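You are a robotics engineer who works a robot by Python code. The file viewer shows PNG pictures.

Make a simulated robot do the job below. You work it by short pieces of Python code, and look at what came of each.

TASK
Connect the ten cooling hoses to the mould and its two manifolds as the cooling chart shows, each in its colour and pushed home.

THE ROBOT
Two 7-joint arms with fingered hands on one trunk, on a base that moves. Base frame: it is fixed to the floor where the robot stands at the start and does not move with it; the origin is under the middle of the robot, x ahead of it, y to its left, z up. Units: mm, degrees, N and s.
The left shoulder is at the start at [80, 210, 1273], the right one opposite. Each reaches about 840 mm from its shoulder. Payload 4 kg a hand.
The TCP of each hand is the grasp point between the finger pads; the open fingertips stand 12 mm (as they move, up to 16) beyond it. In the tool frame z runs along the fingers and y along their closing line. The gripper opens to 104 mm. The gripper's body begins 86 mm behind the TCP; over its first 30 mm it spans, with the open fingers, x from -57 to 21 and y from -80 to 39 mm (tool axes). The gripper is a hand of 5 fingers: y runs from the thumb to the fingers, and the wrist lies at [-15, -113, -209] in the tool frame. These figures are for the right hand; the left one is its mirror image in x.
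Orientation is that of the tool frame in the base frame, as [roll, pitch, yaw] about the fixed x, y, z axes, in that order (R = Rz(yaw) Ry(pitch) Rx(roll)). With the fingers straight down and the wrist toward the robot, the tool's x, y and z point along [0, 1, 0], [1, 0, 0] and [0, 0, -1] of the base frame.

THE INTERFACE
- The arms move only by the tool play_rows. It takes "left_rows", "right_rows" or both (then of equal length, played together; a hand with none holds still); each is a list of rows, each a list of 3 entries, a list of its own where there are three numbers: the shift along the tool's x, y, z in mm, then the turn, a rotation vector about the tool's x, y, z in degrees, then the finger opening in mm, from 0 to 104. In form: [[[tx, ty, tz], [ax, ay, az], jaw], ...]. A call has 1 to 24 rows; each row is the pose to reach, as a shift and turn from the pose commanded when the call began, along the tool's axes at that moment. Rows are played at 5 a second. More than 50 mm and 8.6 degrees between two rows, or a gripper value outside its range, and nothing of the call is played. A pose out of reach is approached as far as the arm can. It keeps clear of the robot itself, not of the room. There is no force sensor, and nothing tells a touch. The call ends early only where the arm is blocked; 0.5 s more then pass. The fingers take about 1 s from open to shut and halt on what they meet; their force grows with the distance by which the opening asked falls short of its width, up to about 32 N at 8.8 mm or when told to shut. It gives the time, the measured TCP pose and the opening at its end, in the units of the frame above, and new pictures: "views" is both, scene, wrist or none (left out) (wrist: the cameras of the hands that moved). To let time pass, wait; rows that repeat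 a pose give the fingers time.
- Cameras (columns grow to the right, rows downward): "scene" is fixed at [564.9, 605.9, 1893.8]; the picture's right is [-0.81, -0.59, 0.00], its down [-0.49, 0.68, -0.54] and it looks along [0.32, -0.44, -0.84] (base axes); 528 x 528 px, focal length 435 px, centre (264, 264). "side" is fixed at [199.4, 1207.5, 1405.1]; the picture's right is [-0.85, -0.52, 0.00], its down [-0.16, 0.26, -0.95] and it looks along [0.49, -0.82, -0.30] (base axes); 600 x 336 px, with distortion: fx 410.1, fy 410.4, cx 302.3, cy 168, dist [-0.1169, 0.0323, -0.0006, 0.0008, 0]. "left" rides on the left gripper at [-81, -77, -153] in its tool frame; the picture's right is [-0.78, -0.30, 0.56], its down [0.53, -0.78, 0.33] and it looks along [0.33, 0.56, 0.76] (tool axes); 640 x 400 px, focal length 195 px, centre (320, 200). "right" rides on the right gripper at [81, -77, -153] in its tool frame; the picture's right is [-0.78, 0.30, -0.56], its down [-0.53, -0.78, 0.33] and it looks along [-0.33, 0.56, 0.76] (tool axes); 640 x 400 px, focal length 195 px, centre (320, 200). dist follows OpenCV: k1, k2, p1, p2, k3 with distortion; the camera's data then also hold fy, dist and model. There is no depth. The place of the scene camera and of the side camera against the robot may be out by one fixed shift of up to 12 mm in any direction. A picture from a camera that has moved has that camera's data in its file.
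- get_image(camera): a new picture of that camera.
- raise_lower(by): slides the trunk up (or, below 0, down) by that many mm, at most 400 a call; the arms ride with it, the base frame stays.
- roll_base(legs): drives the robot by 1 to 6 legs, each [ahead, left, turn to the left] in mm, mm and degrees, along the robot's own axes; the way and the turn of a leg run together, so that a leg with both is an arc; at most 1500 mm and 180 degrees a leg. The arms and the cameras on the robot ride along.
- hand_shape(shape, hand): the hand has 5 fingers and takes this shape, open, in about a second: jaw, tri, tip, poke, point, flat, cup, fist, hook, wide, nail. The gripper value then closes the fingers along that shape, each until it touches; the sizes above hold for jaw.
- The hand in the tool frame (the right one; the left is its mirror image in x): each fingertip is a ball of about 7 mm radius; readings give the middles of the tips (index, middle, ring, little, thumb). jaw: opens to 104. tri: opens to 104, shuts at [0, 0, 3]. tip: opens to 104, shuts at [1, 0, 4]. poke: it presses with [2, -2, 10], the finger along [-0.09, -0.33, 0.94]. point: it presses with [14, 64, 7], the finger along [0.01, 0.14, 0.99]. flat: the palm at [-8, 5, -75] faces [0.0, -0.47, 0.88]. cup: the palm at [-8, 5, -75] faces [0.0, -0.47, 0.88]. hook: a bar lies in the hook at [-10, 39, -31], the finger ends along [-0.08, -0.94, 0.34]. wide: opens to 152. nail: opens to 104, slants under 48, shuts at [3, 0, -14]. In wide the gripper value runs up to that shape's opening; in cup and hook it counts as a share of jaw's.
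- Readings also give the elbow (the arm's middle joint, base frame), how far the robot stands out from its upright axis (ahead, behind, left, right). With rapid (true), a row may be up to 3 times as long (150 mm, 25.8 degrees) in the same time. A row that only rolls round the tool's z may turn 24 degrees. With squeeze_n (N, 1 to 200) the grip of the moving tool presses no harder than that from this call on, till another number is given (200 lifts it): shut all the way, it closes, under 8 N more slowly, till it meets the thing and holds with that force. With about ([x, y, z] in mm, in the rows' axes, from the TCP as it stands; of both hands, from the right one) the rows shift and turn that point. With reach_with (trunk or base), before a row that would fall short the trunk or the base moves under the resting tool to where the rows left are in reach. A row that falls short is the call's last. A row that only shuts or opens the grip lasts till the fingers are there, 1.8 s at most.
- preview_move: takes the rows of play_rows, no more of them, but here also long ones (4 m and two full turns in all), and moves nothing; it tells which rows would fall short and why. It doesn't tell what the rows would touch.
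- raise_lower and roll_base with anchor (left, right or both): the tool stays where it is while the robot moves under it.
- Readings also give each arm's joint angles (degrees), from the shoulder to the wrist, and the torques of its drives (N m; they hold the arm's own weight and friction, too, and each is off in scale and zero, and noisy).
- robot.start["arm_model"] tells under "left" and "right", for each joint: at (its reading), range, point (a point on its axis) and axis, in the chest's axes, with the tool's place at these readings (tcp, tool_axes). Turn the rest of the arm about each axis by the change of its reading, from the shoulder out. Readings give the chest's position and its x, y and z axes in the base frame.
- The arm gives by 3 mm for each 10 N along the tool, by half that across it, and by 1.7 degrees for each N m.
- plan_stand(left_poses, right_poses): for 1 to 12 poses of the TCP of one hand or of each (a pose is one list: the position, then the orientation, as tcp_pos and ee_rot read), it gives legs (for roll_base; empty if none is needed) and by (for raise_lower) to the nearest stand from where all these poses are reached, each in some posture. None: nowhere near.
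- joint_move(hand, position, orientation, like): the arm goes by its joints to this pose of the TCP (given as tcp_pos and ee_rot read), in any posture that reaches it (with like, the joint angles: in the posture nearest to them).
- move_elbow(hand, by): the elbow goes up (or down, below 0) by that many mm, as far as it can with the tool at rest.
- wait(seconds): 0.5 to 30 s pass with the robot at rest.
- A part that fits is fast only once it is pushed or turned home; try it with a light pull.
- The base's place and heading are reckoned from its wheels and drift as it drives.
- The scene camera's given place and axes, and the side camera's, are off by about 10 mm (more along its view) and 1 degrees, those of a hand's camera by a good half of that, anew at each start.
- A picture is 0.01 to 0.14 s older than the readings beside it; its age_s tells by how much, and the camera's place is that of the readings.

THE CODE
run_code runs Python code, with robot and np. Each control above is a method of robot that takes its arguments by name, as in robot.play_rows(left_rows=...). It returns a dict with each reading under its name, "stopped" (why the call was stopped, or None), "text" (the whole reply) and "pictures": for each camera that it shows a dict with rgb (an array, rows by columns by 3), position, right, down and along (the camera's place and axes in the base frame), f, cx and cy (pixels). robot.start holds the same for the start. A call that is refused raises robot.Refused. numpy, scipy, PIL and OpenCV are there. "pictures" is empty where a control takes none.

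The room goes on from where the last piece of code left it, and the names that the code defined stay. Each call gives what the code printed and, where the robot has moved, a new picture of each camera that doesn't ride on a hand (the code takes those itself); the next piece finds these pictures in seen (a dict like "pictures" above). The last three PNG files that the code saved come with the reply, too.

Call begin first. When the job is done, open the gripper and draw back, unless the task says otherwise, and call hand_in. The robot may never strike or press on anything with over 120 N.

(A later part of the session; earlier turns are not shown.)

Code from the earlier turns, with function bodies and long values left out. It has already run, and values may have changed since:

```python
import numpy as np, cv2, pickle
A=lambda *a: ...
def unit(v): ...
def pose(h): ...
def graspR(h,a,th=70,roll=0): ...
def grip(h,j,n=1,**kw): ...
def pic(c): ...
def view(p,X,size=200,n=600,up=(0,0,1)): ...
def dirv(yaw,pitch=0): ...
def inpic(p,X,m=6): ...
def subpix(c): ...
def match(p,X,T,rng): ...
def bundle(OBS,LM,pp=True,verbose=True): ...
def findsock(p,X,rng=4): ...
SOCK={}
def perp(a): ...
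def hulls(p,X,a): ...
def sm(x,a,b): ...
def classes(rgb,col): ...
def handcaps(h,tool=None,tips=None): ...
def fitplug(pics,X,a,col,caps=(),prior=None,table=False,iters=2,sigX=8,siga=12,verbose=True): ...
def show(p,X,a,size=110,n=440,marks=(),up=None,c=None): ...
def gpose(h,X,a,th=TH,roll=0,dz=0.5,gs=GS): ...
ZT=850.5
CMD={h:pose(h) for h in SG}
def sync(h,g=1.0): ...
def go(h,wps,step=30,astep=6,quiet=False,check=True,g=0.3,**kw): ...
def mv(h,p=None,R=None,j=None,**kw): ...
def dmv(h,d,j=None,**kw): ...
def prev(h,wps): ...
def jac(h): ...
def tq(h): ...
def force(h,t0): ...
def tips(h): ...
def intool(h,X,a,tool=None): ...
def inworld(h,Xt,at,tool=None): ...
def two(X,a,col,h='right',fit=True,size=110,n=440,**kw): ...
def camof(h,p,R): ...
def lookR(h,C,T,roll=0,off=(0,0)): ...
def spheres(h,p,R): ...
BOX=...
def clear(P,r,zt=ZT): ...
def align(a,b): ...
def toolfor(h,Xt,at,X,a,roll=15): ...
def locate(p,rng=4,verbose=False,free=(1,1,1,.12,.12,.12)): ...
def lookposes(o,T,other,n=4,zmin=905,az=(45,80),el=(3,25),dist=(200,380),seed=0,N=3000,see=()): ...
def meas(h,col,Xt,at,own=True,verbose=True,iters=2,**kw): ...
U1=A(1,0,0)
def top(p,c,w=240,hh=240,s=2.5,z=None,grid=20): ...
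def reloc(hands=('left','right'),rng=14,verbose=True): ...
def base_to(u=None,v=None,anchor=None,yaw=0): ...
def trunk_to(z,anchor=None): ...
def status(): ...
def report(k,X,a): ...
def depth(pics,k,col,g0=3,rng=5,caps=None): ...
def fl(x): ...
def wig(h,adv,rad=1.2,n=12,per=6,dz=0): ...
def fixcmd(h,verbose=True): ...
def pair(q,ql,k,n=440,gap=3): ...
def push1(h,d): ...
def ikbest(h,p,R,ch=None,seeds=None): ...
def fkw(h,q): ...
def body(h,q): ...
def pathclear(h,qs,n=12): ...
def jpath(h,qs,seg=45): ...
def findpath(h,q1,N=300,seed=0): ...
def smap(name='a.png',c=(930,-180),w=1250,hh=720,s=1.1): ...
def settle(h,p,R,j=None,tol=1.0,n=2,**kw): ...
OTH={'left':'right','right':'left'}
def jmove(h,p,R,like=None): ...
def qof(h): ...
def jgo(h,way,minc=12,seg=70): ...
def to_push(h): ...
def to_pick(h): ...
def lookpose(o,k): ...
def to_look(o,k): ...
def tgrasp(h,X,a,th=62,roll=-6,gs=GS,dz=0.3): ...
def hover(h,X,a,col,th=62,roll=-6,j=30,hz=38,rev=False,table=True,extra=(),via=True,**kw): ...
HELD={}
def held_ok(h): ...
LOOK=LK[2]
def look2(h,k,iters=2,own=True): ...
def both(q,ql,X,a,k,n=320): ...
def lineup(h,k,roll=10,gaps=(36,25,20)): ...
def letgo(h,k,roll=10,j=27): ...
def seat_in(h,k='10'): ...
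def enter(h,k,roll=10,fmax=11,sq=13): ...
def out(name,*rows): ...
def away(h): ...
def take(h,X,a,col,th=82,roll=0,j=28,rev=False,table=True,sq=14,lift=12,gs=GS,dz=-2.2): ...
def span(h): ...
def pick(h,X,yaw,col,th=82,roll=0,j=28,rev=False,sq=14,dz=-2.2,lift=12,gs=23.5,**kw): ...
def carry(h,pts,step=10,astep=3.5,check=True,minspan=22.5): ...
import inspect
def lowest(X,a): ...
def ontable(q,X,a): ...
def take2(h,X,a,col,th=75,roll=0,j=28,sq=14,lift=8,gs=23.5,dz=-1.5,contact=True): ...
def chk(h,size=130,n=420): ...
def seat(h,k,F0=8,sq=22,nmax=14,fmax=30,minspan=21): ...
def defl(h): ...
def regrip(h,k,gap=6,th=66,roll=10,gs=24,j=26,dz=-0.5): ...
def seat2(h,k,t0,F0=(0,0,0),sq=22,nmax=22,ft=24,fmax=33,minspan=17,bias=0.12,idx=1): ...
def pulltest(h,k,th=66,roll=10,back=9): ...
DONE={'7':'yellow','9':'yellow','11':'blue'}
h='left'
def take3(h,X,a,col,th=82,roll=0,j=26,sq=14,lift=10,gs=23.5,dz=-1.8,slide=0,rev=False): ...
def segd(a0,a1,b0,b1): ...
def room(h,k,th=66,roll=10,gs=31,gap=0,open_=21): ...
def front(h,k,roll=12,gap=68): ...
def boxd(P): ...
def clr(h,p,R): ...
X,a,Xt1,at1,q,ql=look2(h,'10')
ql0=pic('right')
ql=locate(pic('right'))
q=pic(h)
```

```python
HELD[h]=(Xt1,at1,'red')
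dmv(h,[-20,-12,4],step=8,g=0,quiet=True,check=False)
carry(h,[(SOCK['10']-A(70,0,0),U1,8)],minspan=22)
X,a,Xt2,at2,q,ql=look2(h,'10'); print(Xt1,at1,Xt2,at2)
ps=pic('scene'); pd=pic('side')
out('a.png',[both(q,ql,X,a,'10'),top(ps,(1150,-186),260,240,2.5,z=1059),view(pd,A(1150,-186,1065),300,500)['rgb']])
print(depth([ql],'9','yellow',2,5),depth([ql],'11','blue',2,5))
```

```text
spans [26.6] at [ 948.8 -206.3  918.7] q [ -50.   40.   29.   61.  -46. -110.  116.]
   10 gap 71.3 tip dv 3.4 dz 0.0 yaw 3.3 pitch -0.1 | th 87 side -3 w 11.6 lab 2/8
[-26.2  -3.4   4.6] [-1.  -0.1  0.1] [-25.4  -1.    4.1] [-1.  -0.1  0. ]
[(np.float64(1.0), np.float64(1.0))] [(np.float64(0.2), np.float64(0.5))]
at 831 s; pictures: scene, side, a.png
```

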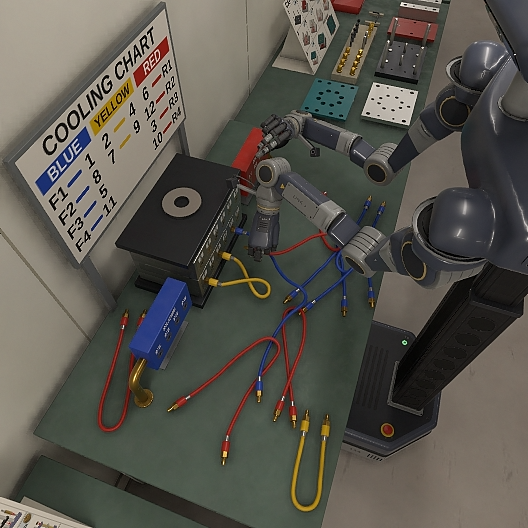

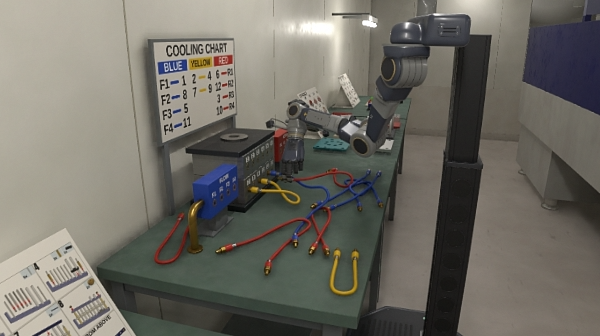

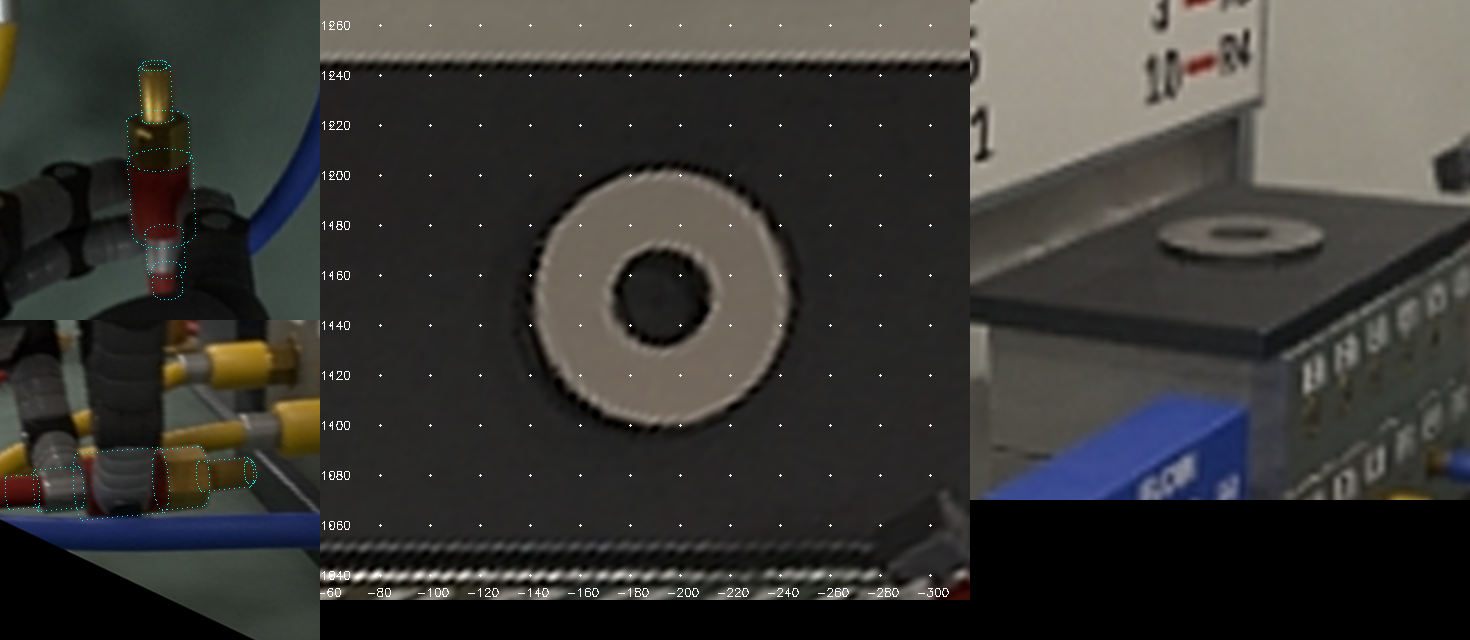

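```python
BOX.append((A(1100,-232,1059),A(1196,-140,1068)))
def calib(h,k,roll,gap=88,n=2):
    col=HELD[h][2]
    for it in range(n):
        carry(h,[(SOCK[k]-A(gap-4*it,0,-4),U1,roll)],minspan=21)
        X,a,Xt1,at1,q,ql=look2(h,k); Xt,at,_=HELD[h]; dX=np.linalg.norm(Xt1-Xt); da=np.degrees(np.arccos(min(1,at1@at)))
        if dX>12 or da>15: print('odd fit',dX,da); out('a.png',both(q,ql,X,a,k)); raise RuntimeError('odd fit')
        HELD[h]=(Xt1,at1,col)
        if dX<1.5 and da<2.5: break
    return both(q,ql,X,a,k)
def seesnose(h,k,Xn):
    p,R=pose(h); c=p+R@A(-81 if h=='left' else 81,-77,-153)
    uf,zt=(1043,1059) if k[0] not in 'FR' else (1046,1032)
    if c[0]<uf: return True
    return Xn[0]+(c[0]-Xn[0])*(zt-Xn[2])/(c[2]-Xn[2])<uf-1
def lineup2(h,k,roll=8,gaps=(40,26,20)):
    ims=[]; o=OTH[h]; Xt,at,col=HELD[h]
    for g in gaps:
        Xt,at,col=HELD[h]; p,R=toolfor(h,Xt,at,SOCK[k]-A(g,0,0),U1,roll); mv(h,p,R,step=8,astep=3,g=0,quiet=True)
        X0,a0=inworld(h,Xt,at); ql=locate(pic(o)); q=pic(h); own=seesnose(h,k,X0+a0*15.5)
        if own: q=locate(q)
        caps=list(handcaps(h))+[(SOCK[n],SOCK[n]-A(60,0,0),10.5) for n in DONE if abs(SOCK[n][1]-SOCK[k][1])<100]
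        X,a=fitplug([q,ql] if own else [ql],X0,a0,col,caps=caps,iters=1,sigX=1.5,siga=2.5,verbose=False)
        if not own: X[1]=X0[1]; a=unit(A(a[0],a0[1],a[2]))
        d=X-X0; da=np.degrees(np.arccos(min(1,a@a0))); good=np.abs(d).max()<3.5 and da<5
        tp=X+a*15.5-SOCK[k]
        print('   gap %.1f tip dv %.1f dz %.1f yaw %.1f pitch %.1f own %d'%(SOCK[k][0]-X[0],tp[1],tp[2],np.degrees(a[1]),np.degrees(a[2]),own),'shift',d,'ok' if good else 'REJECTED')
        if good: Xt1,at1=intool(h,X0+d*.6,unit(a0+(a-a0)*.6)); HELD[h]=(Xt1,at1,col)
        else: X,a=X0,a0
        ims.append(both(q,ql,X,a,k))
    return ims
i0=calib(h,'10',8)
r=lineup2(h,'10',roll=8)
out('a.png',[i0]+r); print(span(h))
```

```text
spans [26.6] at [ 930.5 -205.7  923.2] q [ -53.   37.   30.   66.  -45. -112.  116.]
   10 gap 89.0 tip dv 2.5 dz 4.6 yaw 0.9 pitch 2.0 | th 89 side -6 w 11.6 lab 4/7
   spans [26.6] at [ 936.  -209.1  923.2] q [ -51.   39.   30.   63.  -45. -112.  114.]
   10 gap 83.7 tip dv -0.4 dz 4.2 yaw -1.3 pitch 0.7 | th 90 side -7 w 11.6 lab 4/7
   gap 38.5 tip dv 0.8 dz -1.3 yaw 0.0 pitch -1.2 own 0 shift [ 1.4  0.  -1.2] ok
   gap 25.2 tip dv 2.3 dz 1.2 yaw -0.1 pitch 2.5 own 0 shift [2.9 0.  2.5] ok
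   gap 19.7 tip dv 0.6 dz 0.1 yaw -0.1 pitch 4.2 own 0 shift [2.7 0.  0.1] ok
25.8
at 835 s; pictures: scene, side, a.png
```

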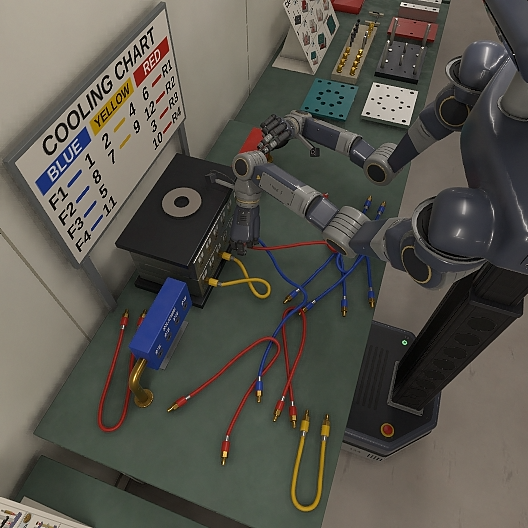

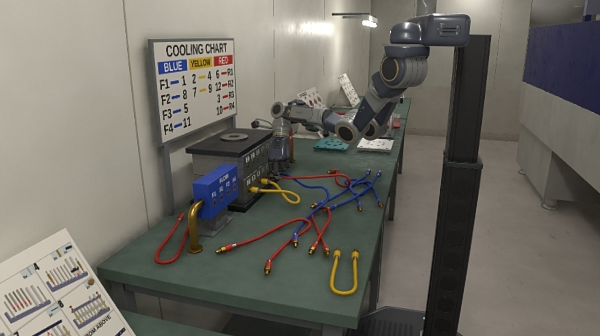

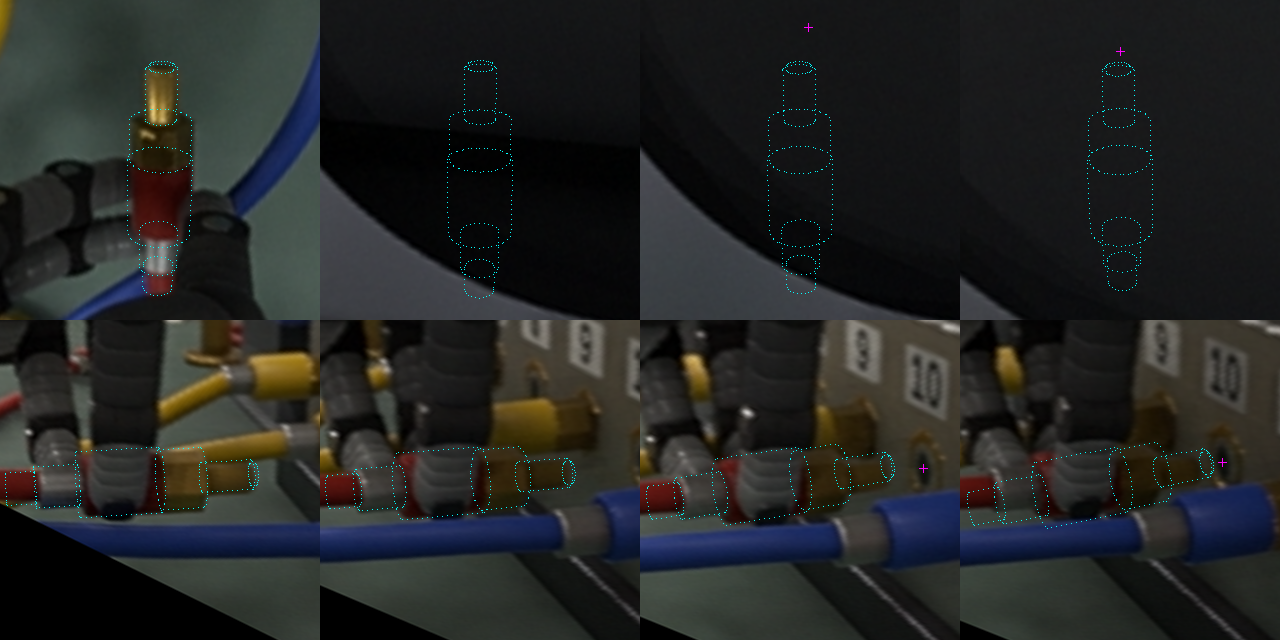

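```python
def enter2(h,k,fmax=10.5):
    Xt,at,col=HELD[h]; X,a=inworld(h,Xt,at); gap=SOCK[k][0]-X[0]; t0=tq(h); log=[]; F=np.zeros(3); s0=span(h)
    for i in range(16):
        X,a=inworld(h,Xt,at); tp=X+a*15.5-SOCK[k]; gap=SOCK[k][0]-X[0]
        lat=np.clip(-0.5*tp[1:],-1,1)*(np.abs(tp[1:])>.7) if gap>16.5 else np.clip(-0.25*F[1:],-1,1)*(np.abs(F[1:])>1.2)
        push1(h,[2,lat[0],lat[1]]); F=force(h,t0); X,a=inworld(h,Xt,at); gap=SOCK[k][0]-X[0]
        log.append('%.0f:F%s s%.0f'%(gap,F.round(0).astype(int).tolist(),span(h)))
        if F[0]>fmax or gap<3.5 or span(h)<min(22,s0-2.5): break
    print('   enter',' '.join(log))
    ql=locate(pic(OTH[h])); d=fl(depth([ql],k,col,8,8))[0]; print('   depth',d); Xs=SOCK[k]-A(d[0],0,0)
    return d,show(ql,Xs,U1,110,440,[SOCK[k]],c=Xs-A(22,0,0),up=(0,0,1))
HELD[h]=intool(h,SOCK['10']+A(-22,0.6,-0.5),U1)+('red',)
d,im=enter2(h,'10'); out('a.png',im)
```

```text
enter 19:F[-1, 0, 0] s26 19:F[0, 0, 0] s26 16:F[0, 0, 0] s26 14:F[-1, -1, 1] s26 13:F[2, 0, 1] s26 12:F[8, 0, 1] s25 11:F[10, -1, 1] s26 11:F[12, -1, 1] s26
   depth [14.5, 4.8]
at 840 s; pictures: scene, side, a.png
```

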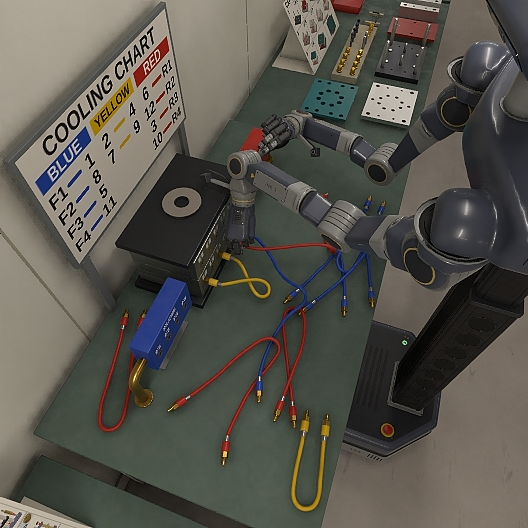

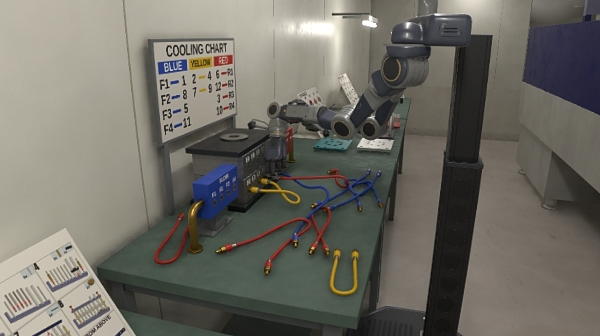

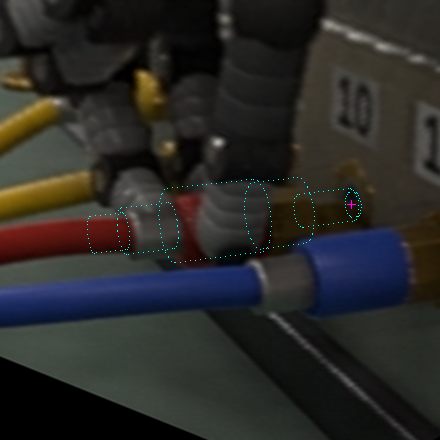

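```python
def br(im,g=1.8): return np.clip(255*(im/255.)**(1/g)*1.05,0,255).astype(np.uint8)
ql=locate(pic('right')); i1=br(show(ql,SOCK['10']-A(200,0,0),U1,60,480,[SOCK['10']],c=SOCK['10']-A(12,0,0),up=(0,0,1)))
push1(h,[-8,0,0])
ql2=locate(pic('right')); X,a=inworld(h,*HELD[h][:2]); print(X-SOCK['10'],ql2['position'])
i2=br(show(ql2,SOCK['10']-A(200,0,0),U1,60,480,[SOCK['10']],c=SOCK['10']-A(12,0,0),up=(0,0,1)))
i3=br(show(ql2,X,a,60,480,[SOCK['10']],c=SOCK['10']-A(12,0,0),up=(0,0,1)))
out('a.png',[i1,i2,i3]); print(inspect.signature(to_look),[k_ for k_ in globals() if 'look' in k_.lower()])
```

```text
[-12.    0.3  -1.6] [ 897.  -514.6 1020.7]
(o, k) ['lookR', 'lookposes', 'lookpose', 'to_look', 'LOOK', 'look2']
at 841 s; pictures: scene, side, a.png
```

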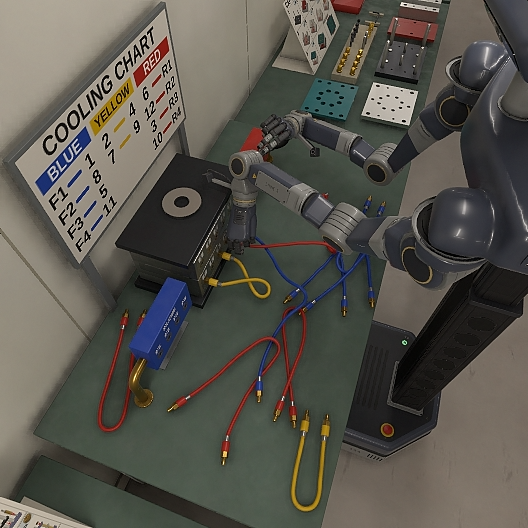

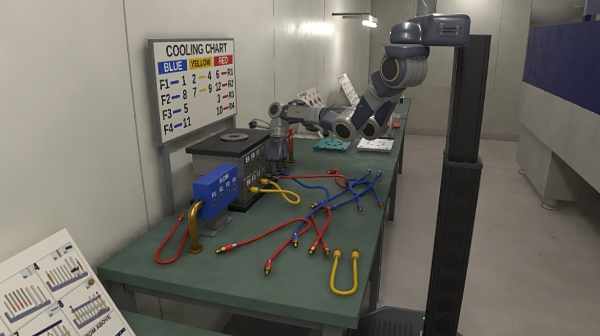

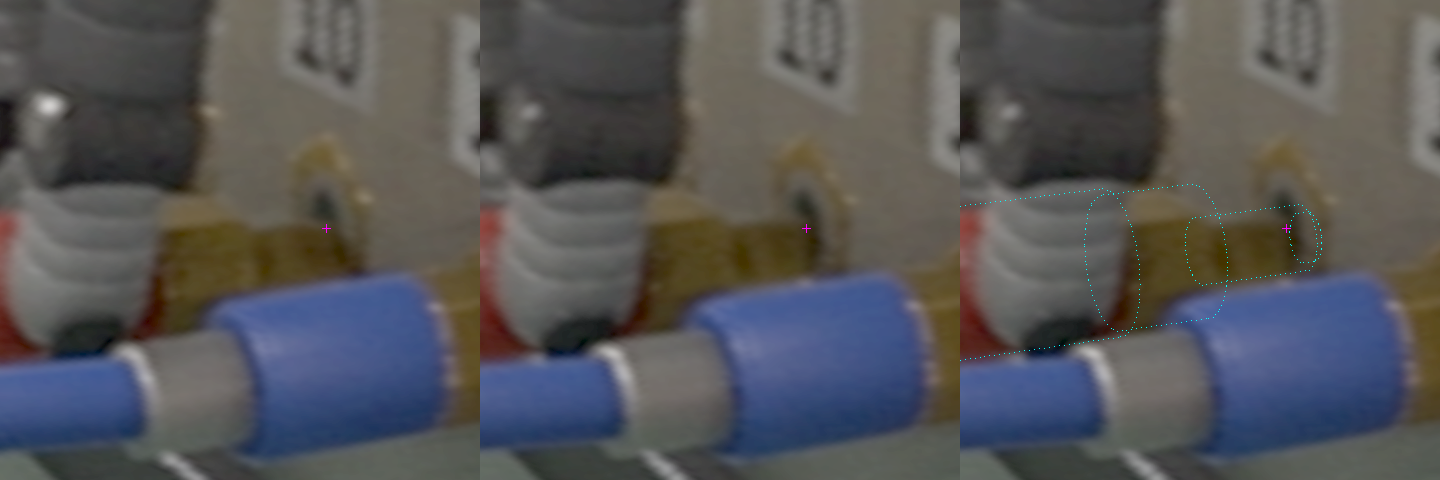

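```python
push1(h,[-3,0,2.5]); 
def zoom(k,X=None,a=U1,size=60,n=440,o='right'):
    ql=locate(pic(o)); return br(show(ql,SOCK[k]-A(300,0,0) if X is None else X,a,size,n,[SOCK[k]],c=SOCK[k]-A(14,0,0),up=(0,0,1)))
X,a=inworld(h,*HELD[h][:2]); print(X-SOCK['10'],a)
out('a.png',[zoom('10'),zoom('10',SOCK['10']-A(19,0,0))])
```

```text
[-16.8   0.4   2.8] [ 1. -0. -0.]
at 842 s; pictures: scene, side, a.png
```

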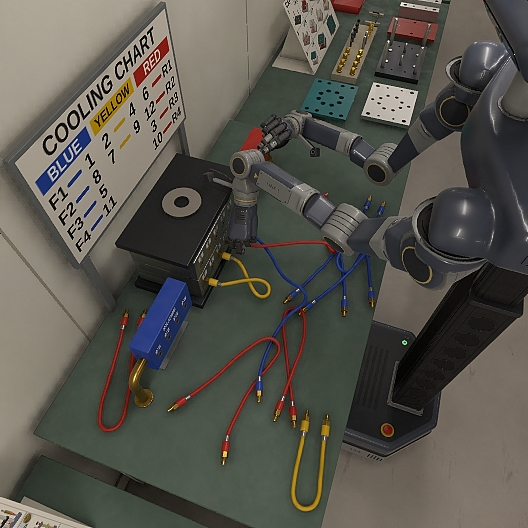

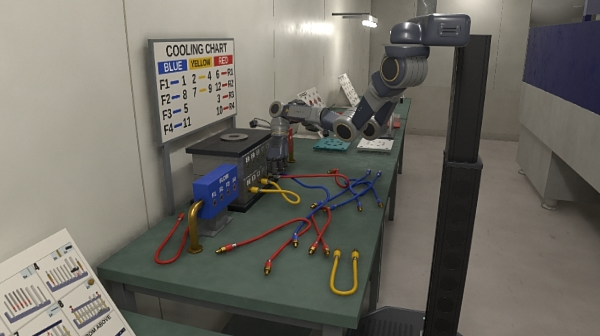

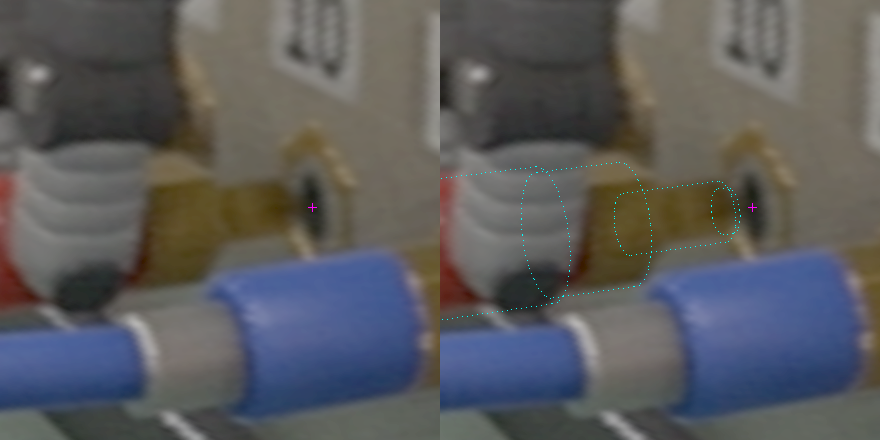

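```python
HELD[h]=intool(h,SOCK['10']+A(-19,0.3,0.2),U1)+('red',)
d,im=enter2(h,'10'); out('a.png',[br(im),zoom('10')])
```

```text
enter 17:F[0, 0, 1] s26 15:F[0, 0, 1] s25 12:F[1, -1, 1] s25 11:F[3, -1, 1] s25 10:F[5, -1, 0] s25 10:F[8, -2, 0] s26 5:F[4, -1, 0] s25 5:F[8, -2, 1] s24 4:F[11, -2, 1] s25
   depth [5.5, 4.8]
at 847 s; pictures: scene, side, a.png
```

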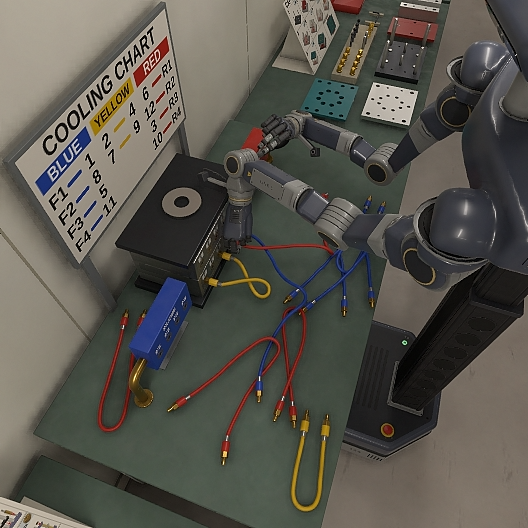

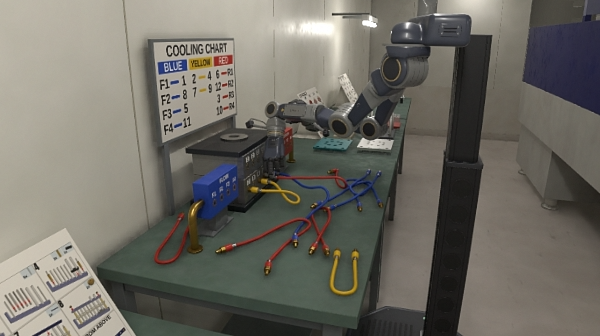

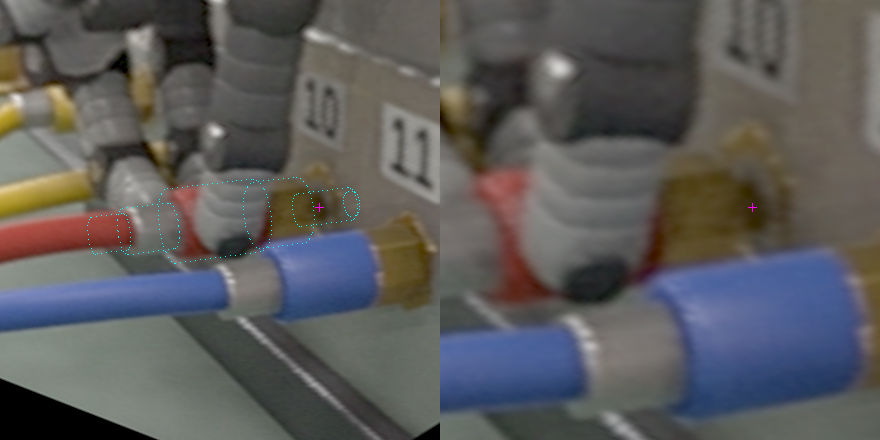

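```python
def regrip(h,k,gap=6,th=64,roll=4,gs=24,j=24,dz=-0.5):
    Xs=SOCK[k]-A(gap,0,0); p,R=gpose(h,Xs,U1,th=th,roll=roll,dz=dz,gs=gs)
    mv(h,p,R,j,step=6,astep=4,g=0,quiet=True)
    q=locate(pic(h)); off=q['tool'][0]-pose(h)[0]; off=off if np.abs(off).max()<3.5 else 0*off
    for it in range(3):
        p1,R1=pose(h); e=p-p1-off
        if np.abs(e).max()<1.2: break
        push1(h,e*.7)
    print('   regrip off',off,'err',e)
    return intool(h,Xs,U1)
def home1(h,k,gap,roll=4,th=64,back=4):
    col=HELD[h][2]; push1(h,[-back,0,0]); grip(h,17); grip(h,24)
    Xt,at=regrip(h,k,gap=gap,gs=31,dz=-1.0,roll=roll,th=th); HELD[h]=(Xt,at,col)
    t0=tq(h); grip(h,0,n=2,squeeze_n=14); ql=locate(pic(OTH[h])); q=locate(pic(h)); print('   span',span(h),tips(h),force(h,t0),fl(depth([ql,q],k,col,5,6)))
    Xs=SOCK[k]-A(gap,0,0)
    return t0,[br(show(ql,Xs,U1,100,400,[SOCK[k]],c=Xs-A(25,0,0),up=(0,0,1)),1.4),br(show(q,Xs,U1,100,400,[SOCK[k]],c=Xs-A(25,0,0),up=(1,0,0)),1.4)]
k='10'; t0,ims=home1(h,k,5.5); out('a.png',ims)
```

```text
regrip off [-0.9 -1.3 -0.2] err [-0.1  0.4  0.9]
   span 26.45 [[-9.2, 13.0, 5.0], [8.9, 10.5, 3.9], [-0.3, -14.7, 2.6]] [-0.3  0.2  0.3] [[5.2, 5.8], [4.2, 5.8]]
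at 854 s; pictures: scene, side, a.png
```

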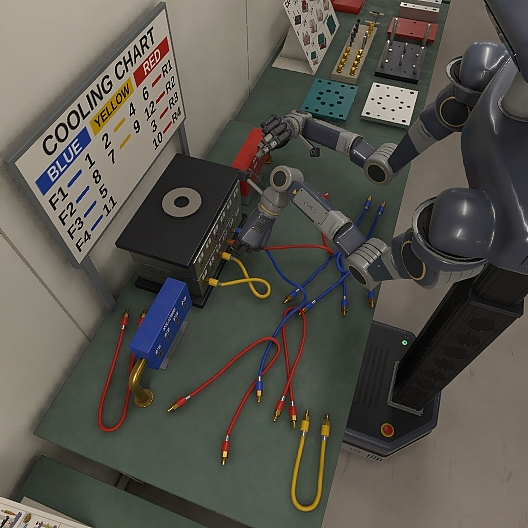

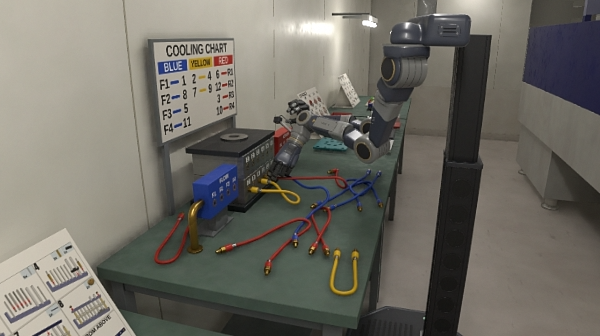

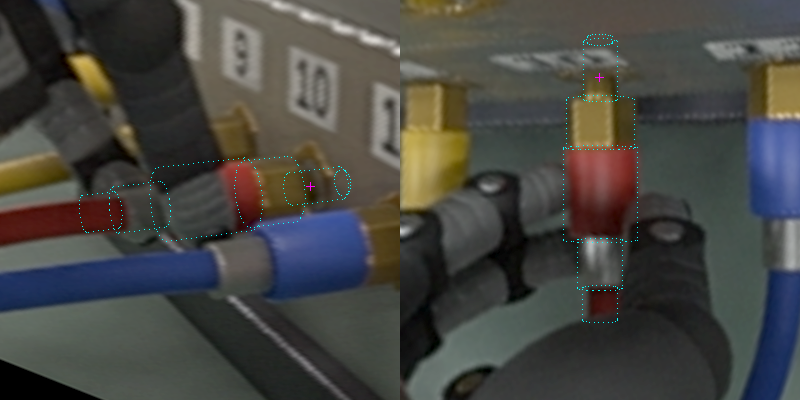

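```python
def pulltest(h,k,th=64,roll=4,back=9):
    col=HELD[h][2]; o=OTH[h]
    push1(h,[-back,0,0]); grip(h,16); grip(h,24)
    regrip(h,k,gap=0.5,gs=23,dz=-1.0,th=th,roll=roll); t0=tq(h); grip(h,0,n=2,squeeze_n=16); log=[]; n=0
    for i in range(7):
        push1(h,[-2,0,0]); n+=1; F=force(h,t0); log.append('F%s'%F.round(0).astype(int).tolist())
        if F[0]<-10.5: break
    print('   pull',' '.join(log),'span %.1f'%span(h))
    push1(h,[2*n-1,0,0]); grip(h,18); grip(h,24)
    dmv(h,[-10,0,26],step=8,g=0,quiet=True)
    q=locate(pic(h)); ql=locate(pic(o)); g=fl(depth([ql,q],k,col,2,5)); print('   gap',g)
    if np.median(g)<1.6: DONE[k]=col
    Xs=SOCK[k]
    return [br(show(ql,Xs,U1,100,360,[SOCK[k]],c=Xs-A(25,0,0),up=(0,0,1)),1.4),br(show(q,Xs,U1,100,360,[SOCK[k]],c=Xs-A(25,0,0),up=(1,0,0)),1.4)]
def home2(h,k,t0,roll=4,th=64):
    d,F,ql=seat2(h,k,t0)
    if d<=1.5: return pulltest(h,k,th=th,roll=roll)
    print('NOT HOME'); push1(h,[-0.4*F[0],0,0]); Xs=SOCK[k]-A(d,0,0); q=locate(pic(h))
    return [br(show(ql,Xs,U1,100,400,[SOCK[k]],c=Xs-A(25,0,0),up=(0,0,1)),1.4),br(show(q,Xs,U1,100,400,[SOCK[k]],c=Xs-A(25,0,0),up=(1,0,0)),1.4)]
out('a.png',home2(h,k,t0))
```

```text
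seat 6.0:F[7, 0, 0] s24.7 t0 | 6.2:F[9, -1, 0] s25.1 t0 | 6.2:F[12, -1, -1] s25.1 t0 | 6.0:F[17, -2, -1] s24.8 t1 | 5.0:F[19, -2, -1] s24.8 t1 | 5.0:F[20, -2, -1] s24.1 t1 | 5.0:F[21, -3, -1] s23.3 t2 | 1.8:F[17, -3, -1] s23.3 t2 | 1.0:F[18, 0, -1] s23.3 t2 | 0.8:F[21, -3, 0] s23.3 t2
   regrip off [-1.5 -0.5 -0.1] err [0.8 1.2 0.5]
   pull F[-7, -3, 1] F[-11, -4, 2] span 27.4
   gap [[-0.8, -0.2], [-1.5, 0.2]]
at 871 s; pictures: scene, side, a.png
```

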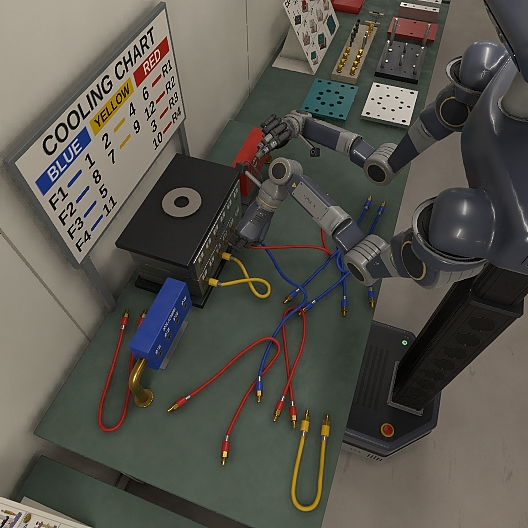

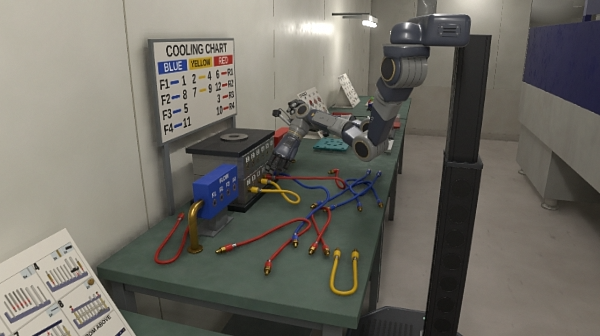

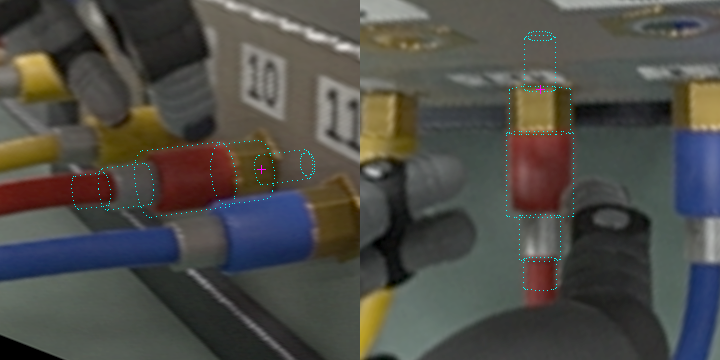

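```python
print(DONE)
dmv(h,[-25,0,35],g=0,quiet=True)
to_push('right'); away('right')
mv(h,A(900,-215,1020),graspR(h,dirv(-40),75,0),26,quiet=True)
smap('a.png')
```

```text
{'7': 'yellow', '9': 'yellow', '11': 'blue', '10': 'red'}
at 879 s; pictures: scene, side, a.png
```

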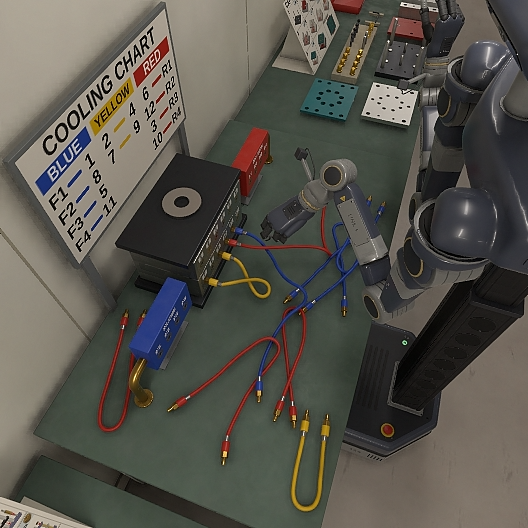

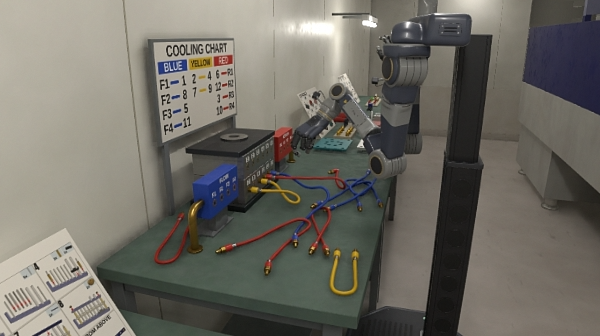

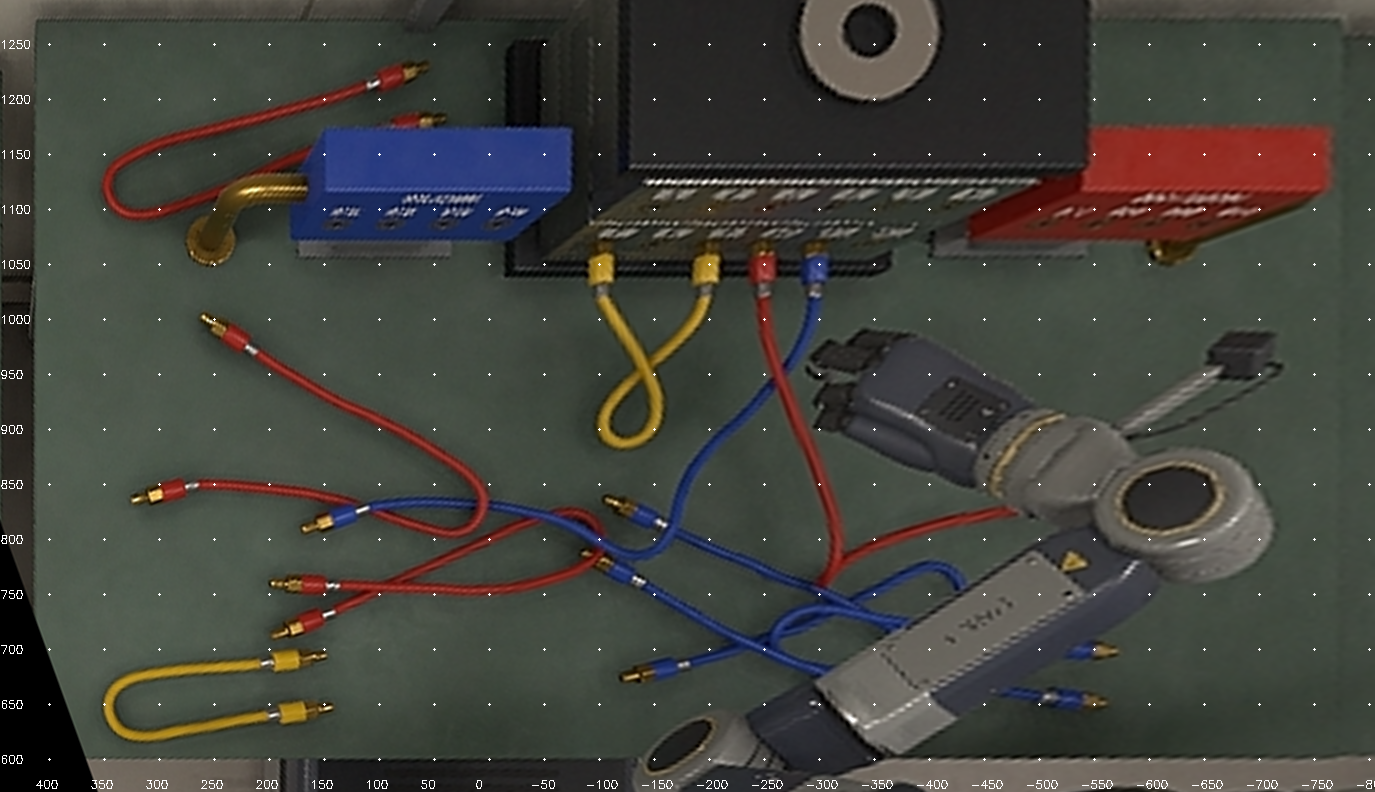

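```python
base_to(460,-480); reloc(('left',)); status()
q=locate(pic(h))
out('a.png',top(q,(850,-480),480,360,2.2)); out('b.png',q['rgb'])
```

```text
base [ 459.1 -478.2   -0.1] None
reloc [9] [-0.12, 1.17, 0.08]
reloc [9] [-0.01, -0.01, 0.0]
right [ 680.6 -991.  1385.6] q [ 67.  -5.   7. 122.  -8.  40.  33.] elbow [ 525.1 -640.9 1033.1]
left [ 883.5 -456.4 1020.9] q [ -59.   18.   15.  105.  -44. -105.   81.] elbow [ 575.8 -336.8 1038.4]
at 881 s; pictures: scene, side, a.png, b.png
```

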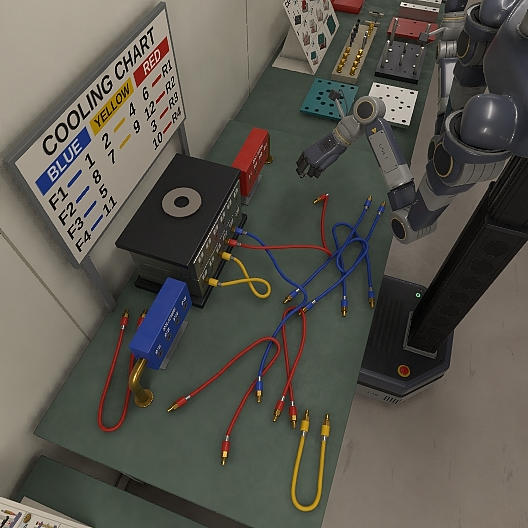

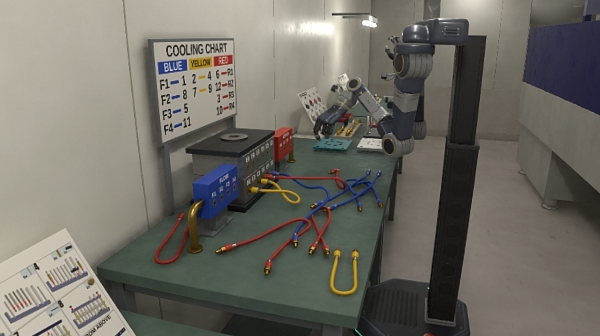

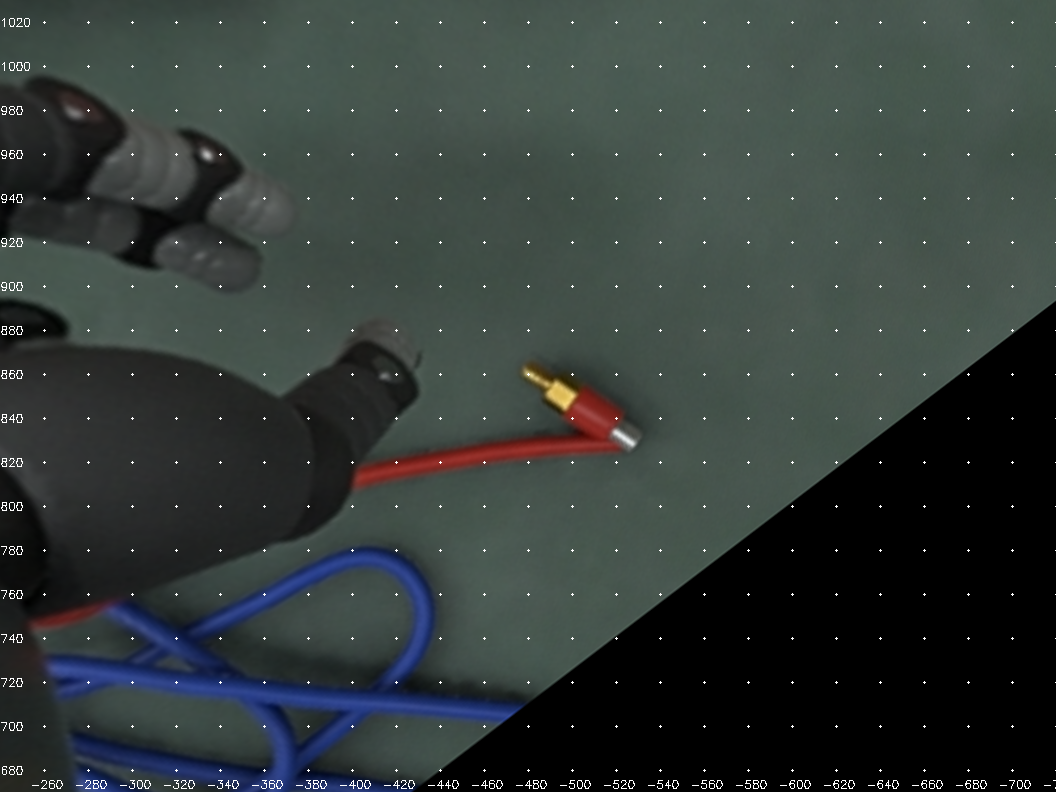

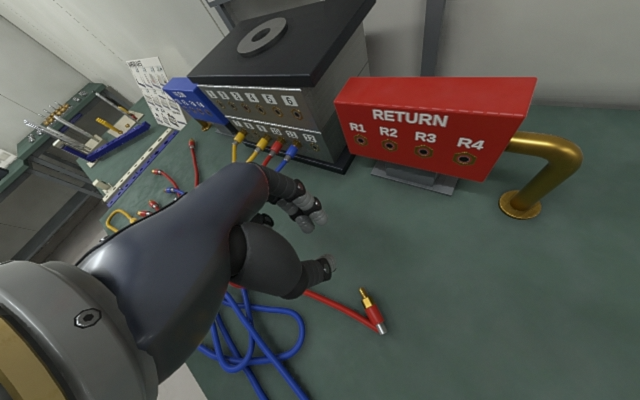

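```python
X,a=fitplug([q],A(855,-490,ZT+9.25),dirv(55),'red',table=True)
piv=X-a*47; print(piv)
def tipat(h,P,yaw,th=85,roll=0):
    R=graspR(h,dirv(yaw),th,roll); return A(P)-R@A(0,0,3.5),R
def pol(c,r,ang,z): return A(c[0]+r*np.cos(np.radians(ang)),c[1]+r*np.sin(np.radians(ang)),z)
y0=np.degrees(np.arctan2(a[1],a[0])); z=ZT+10
w=[tipat(h,pol(piv,80,y0+19,z+40),5)+(3,),tipat(h,pol(piv,80,y0+19,z+10),5)+(3,),tipat(h,pol(piv,80,y0+19,z),5)+(3,)]
go(h,w[:1],quiet=True); go(h,w[1:],step=10,g=0,quiet=True)
w=[tipat(h,pol(piv,r,an,z),y)+(3,) for r,an,y in[(60,y0+19,5),(54,y0+5,3),(50,y0-10,0),(48,y0-25,-5),(48,y0-40,-12),(48,y0-55,-20),(48,y0-68,-28)]]
go(h,w,step=8,astep=4,g=0,quiet=True)
dmv(h,[4,12,45],j=26,step=10,g=0,quiet=True)
q=locate(pic(h)); out('a.png',top(q,(850,-520),300,240,2.5))
```

```text
plug [ 854.  -491.6  859.3] yaw 52.4 pitch -1.2 cost 397.7
[ 825.3 -528.8  860.3]
at 889 s; pictures: scene, side, a.png
```

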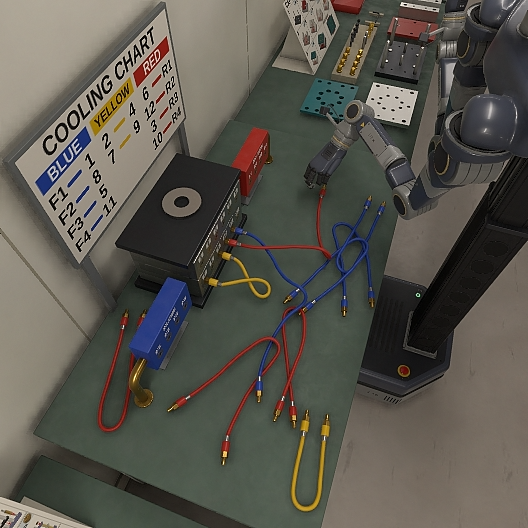

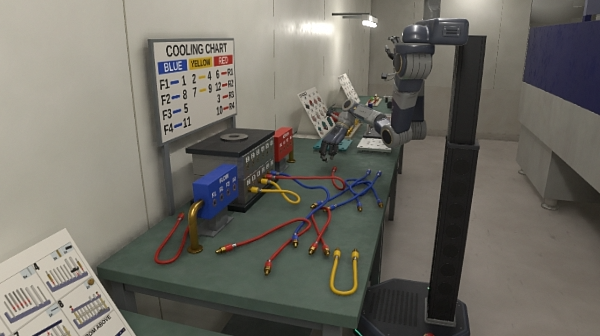

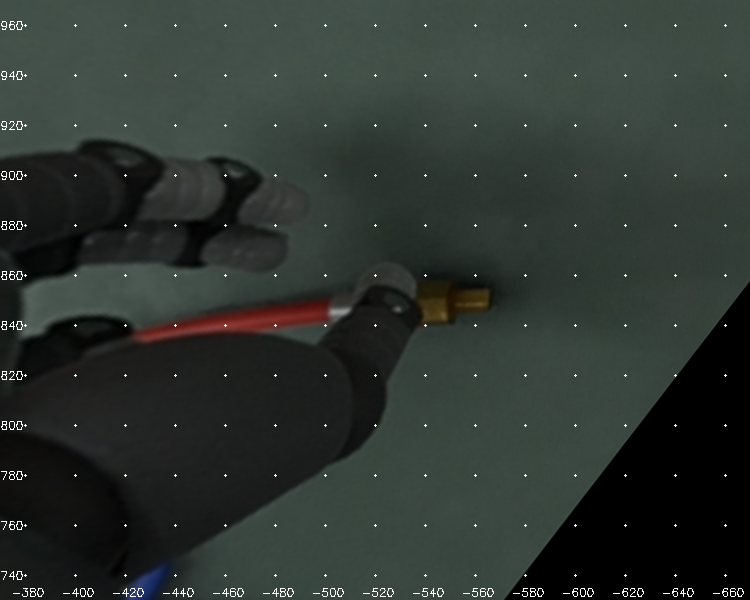

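```python
X,a,q=hover(h,A(850,-551,ZT+9.25),dirv(-87),'red',th=76,roll=0,j=26)
ims=[show(q,X,a,n=340)]+take3(h,X,a,'red',th=76,j=26,dz=-1.2)
out('a.png',ims); print(HELD[h],qof(h))
```

```text
plug [ 849.6 -551.9  858.4] yaw -84.7 pitch -2.7 cost 42.9
   grasp error along -1.2 side 0.9, plug above tips -2.0
   grasp error along -1.3 side 2.0, plug above tips 0.3
   took: span 27.8 [[-8.9, 13.9, 3.6], [9.7, 13.8, 4.2], [-0.2, -13.9, 2.4]]
(array([-21.6,  -1.2,   8.7]), array([-1. , -0. ,  0.2]), 'red') [-63.9  -0.4  16.4  94.1 -24.2 -62.2  63. ]
at 897 s; pictures: scene, side, a.png
```

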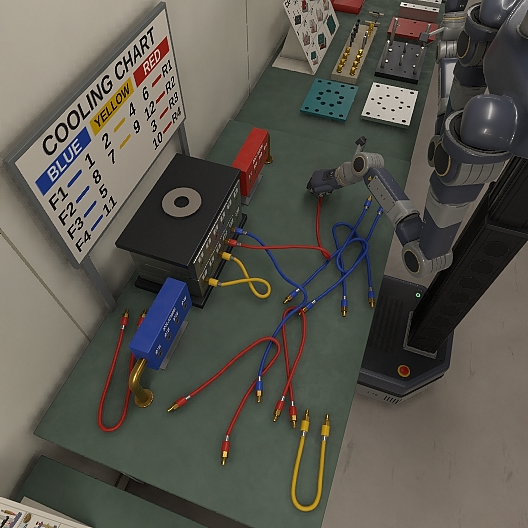

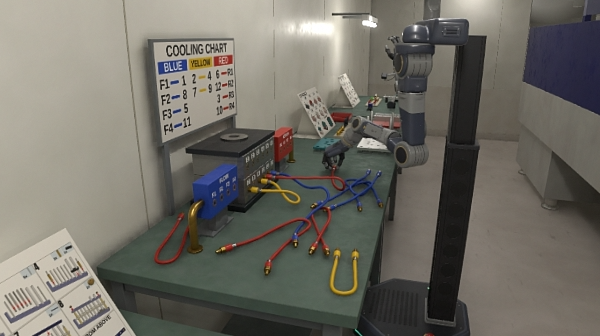

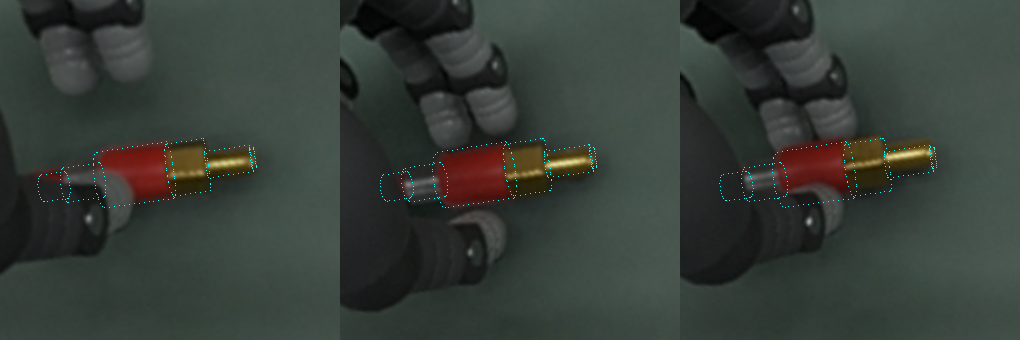

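```python
k='R4'
carry(h,[(A(862,-570,893),dirv(-74,8),0),(A(895,-578,922),dirv(-55,12),2),(A(928,-566,948),dirv(-32,8),4),(A(950,-548,964),dirv(-10,3),5)],minspan=23.5)
base_to(470,-515,anchor='left'); reloc(('left',)); status()
carry(h,[(SOCK[k]-A(85,0,-4),U1,5)],minspan=23)
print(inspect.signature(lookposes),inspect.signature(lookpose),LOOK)
to_push('right'); to_look('right',k); status()
i0=calib(h,k,5)
q=pic(h); ql=pic('right')
out('a.png',[i0,np.vstack([q['rgb'],ql['rgb']])])
```

```text
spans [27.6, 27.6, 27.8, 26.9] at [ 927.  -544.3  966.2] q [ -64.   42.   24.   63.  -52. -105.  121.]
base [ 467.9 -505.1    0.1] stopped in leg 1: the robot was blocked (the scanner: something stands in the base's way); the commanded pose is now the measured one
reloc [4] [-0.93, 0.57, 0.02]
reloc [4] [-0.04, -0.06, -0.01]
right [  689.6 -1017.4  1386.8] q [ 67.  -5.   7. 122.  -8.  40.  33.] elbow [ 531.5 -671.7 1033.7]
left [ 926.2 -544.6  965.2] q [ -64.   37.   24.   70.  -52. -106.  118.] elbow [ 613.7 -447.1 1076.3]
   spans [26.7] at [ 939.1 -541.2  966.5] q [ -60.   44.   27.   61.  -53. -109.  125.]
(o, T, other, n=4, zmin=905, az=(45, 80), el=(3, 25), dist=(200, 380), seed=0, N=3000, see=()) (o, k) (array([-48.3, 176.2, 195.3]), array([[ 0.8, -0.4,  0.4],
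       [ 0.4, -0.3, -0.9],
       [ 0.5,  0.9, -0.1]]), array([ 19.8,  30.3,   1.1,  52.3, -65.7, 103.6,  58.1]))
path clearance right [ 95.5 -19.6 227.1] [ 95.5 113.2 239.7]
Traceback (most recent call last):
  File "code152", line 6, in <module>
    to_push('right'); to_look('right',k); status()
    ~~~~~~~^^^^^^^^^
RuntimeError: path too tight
at 907 s; pictures: scene, side
```

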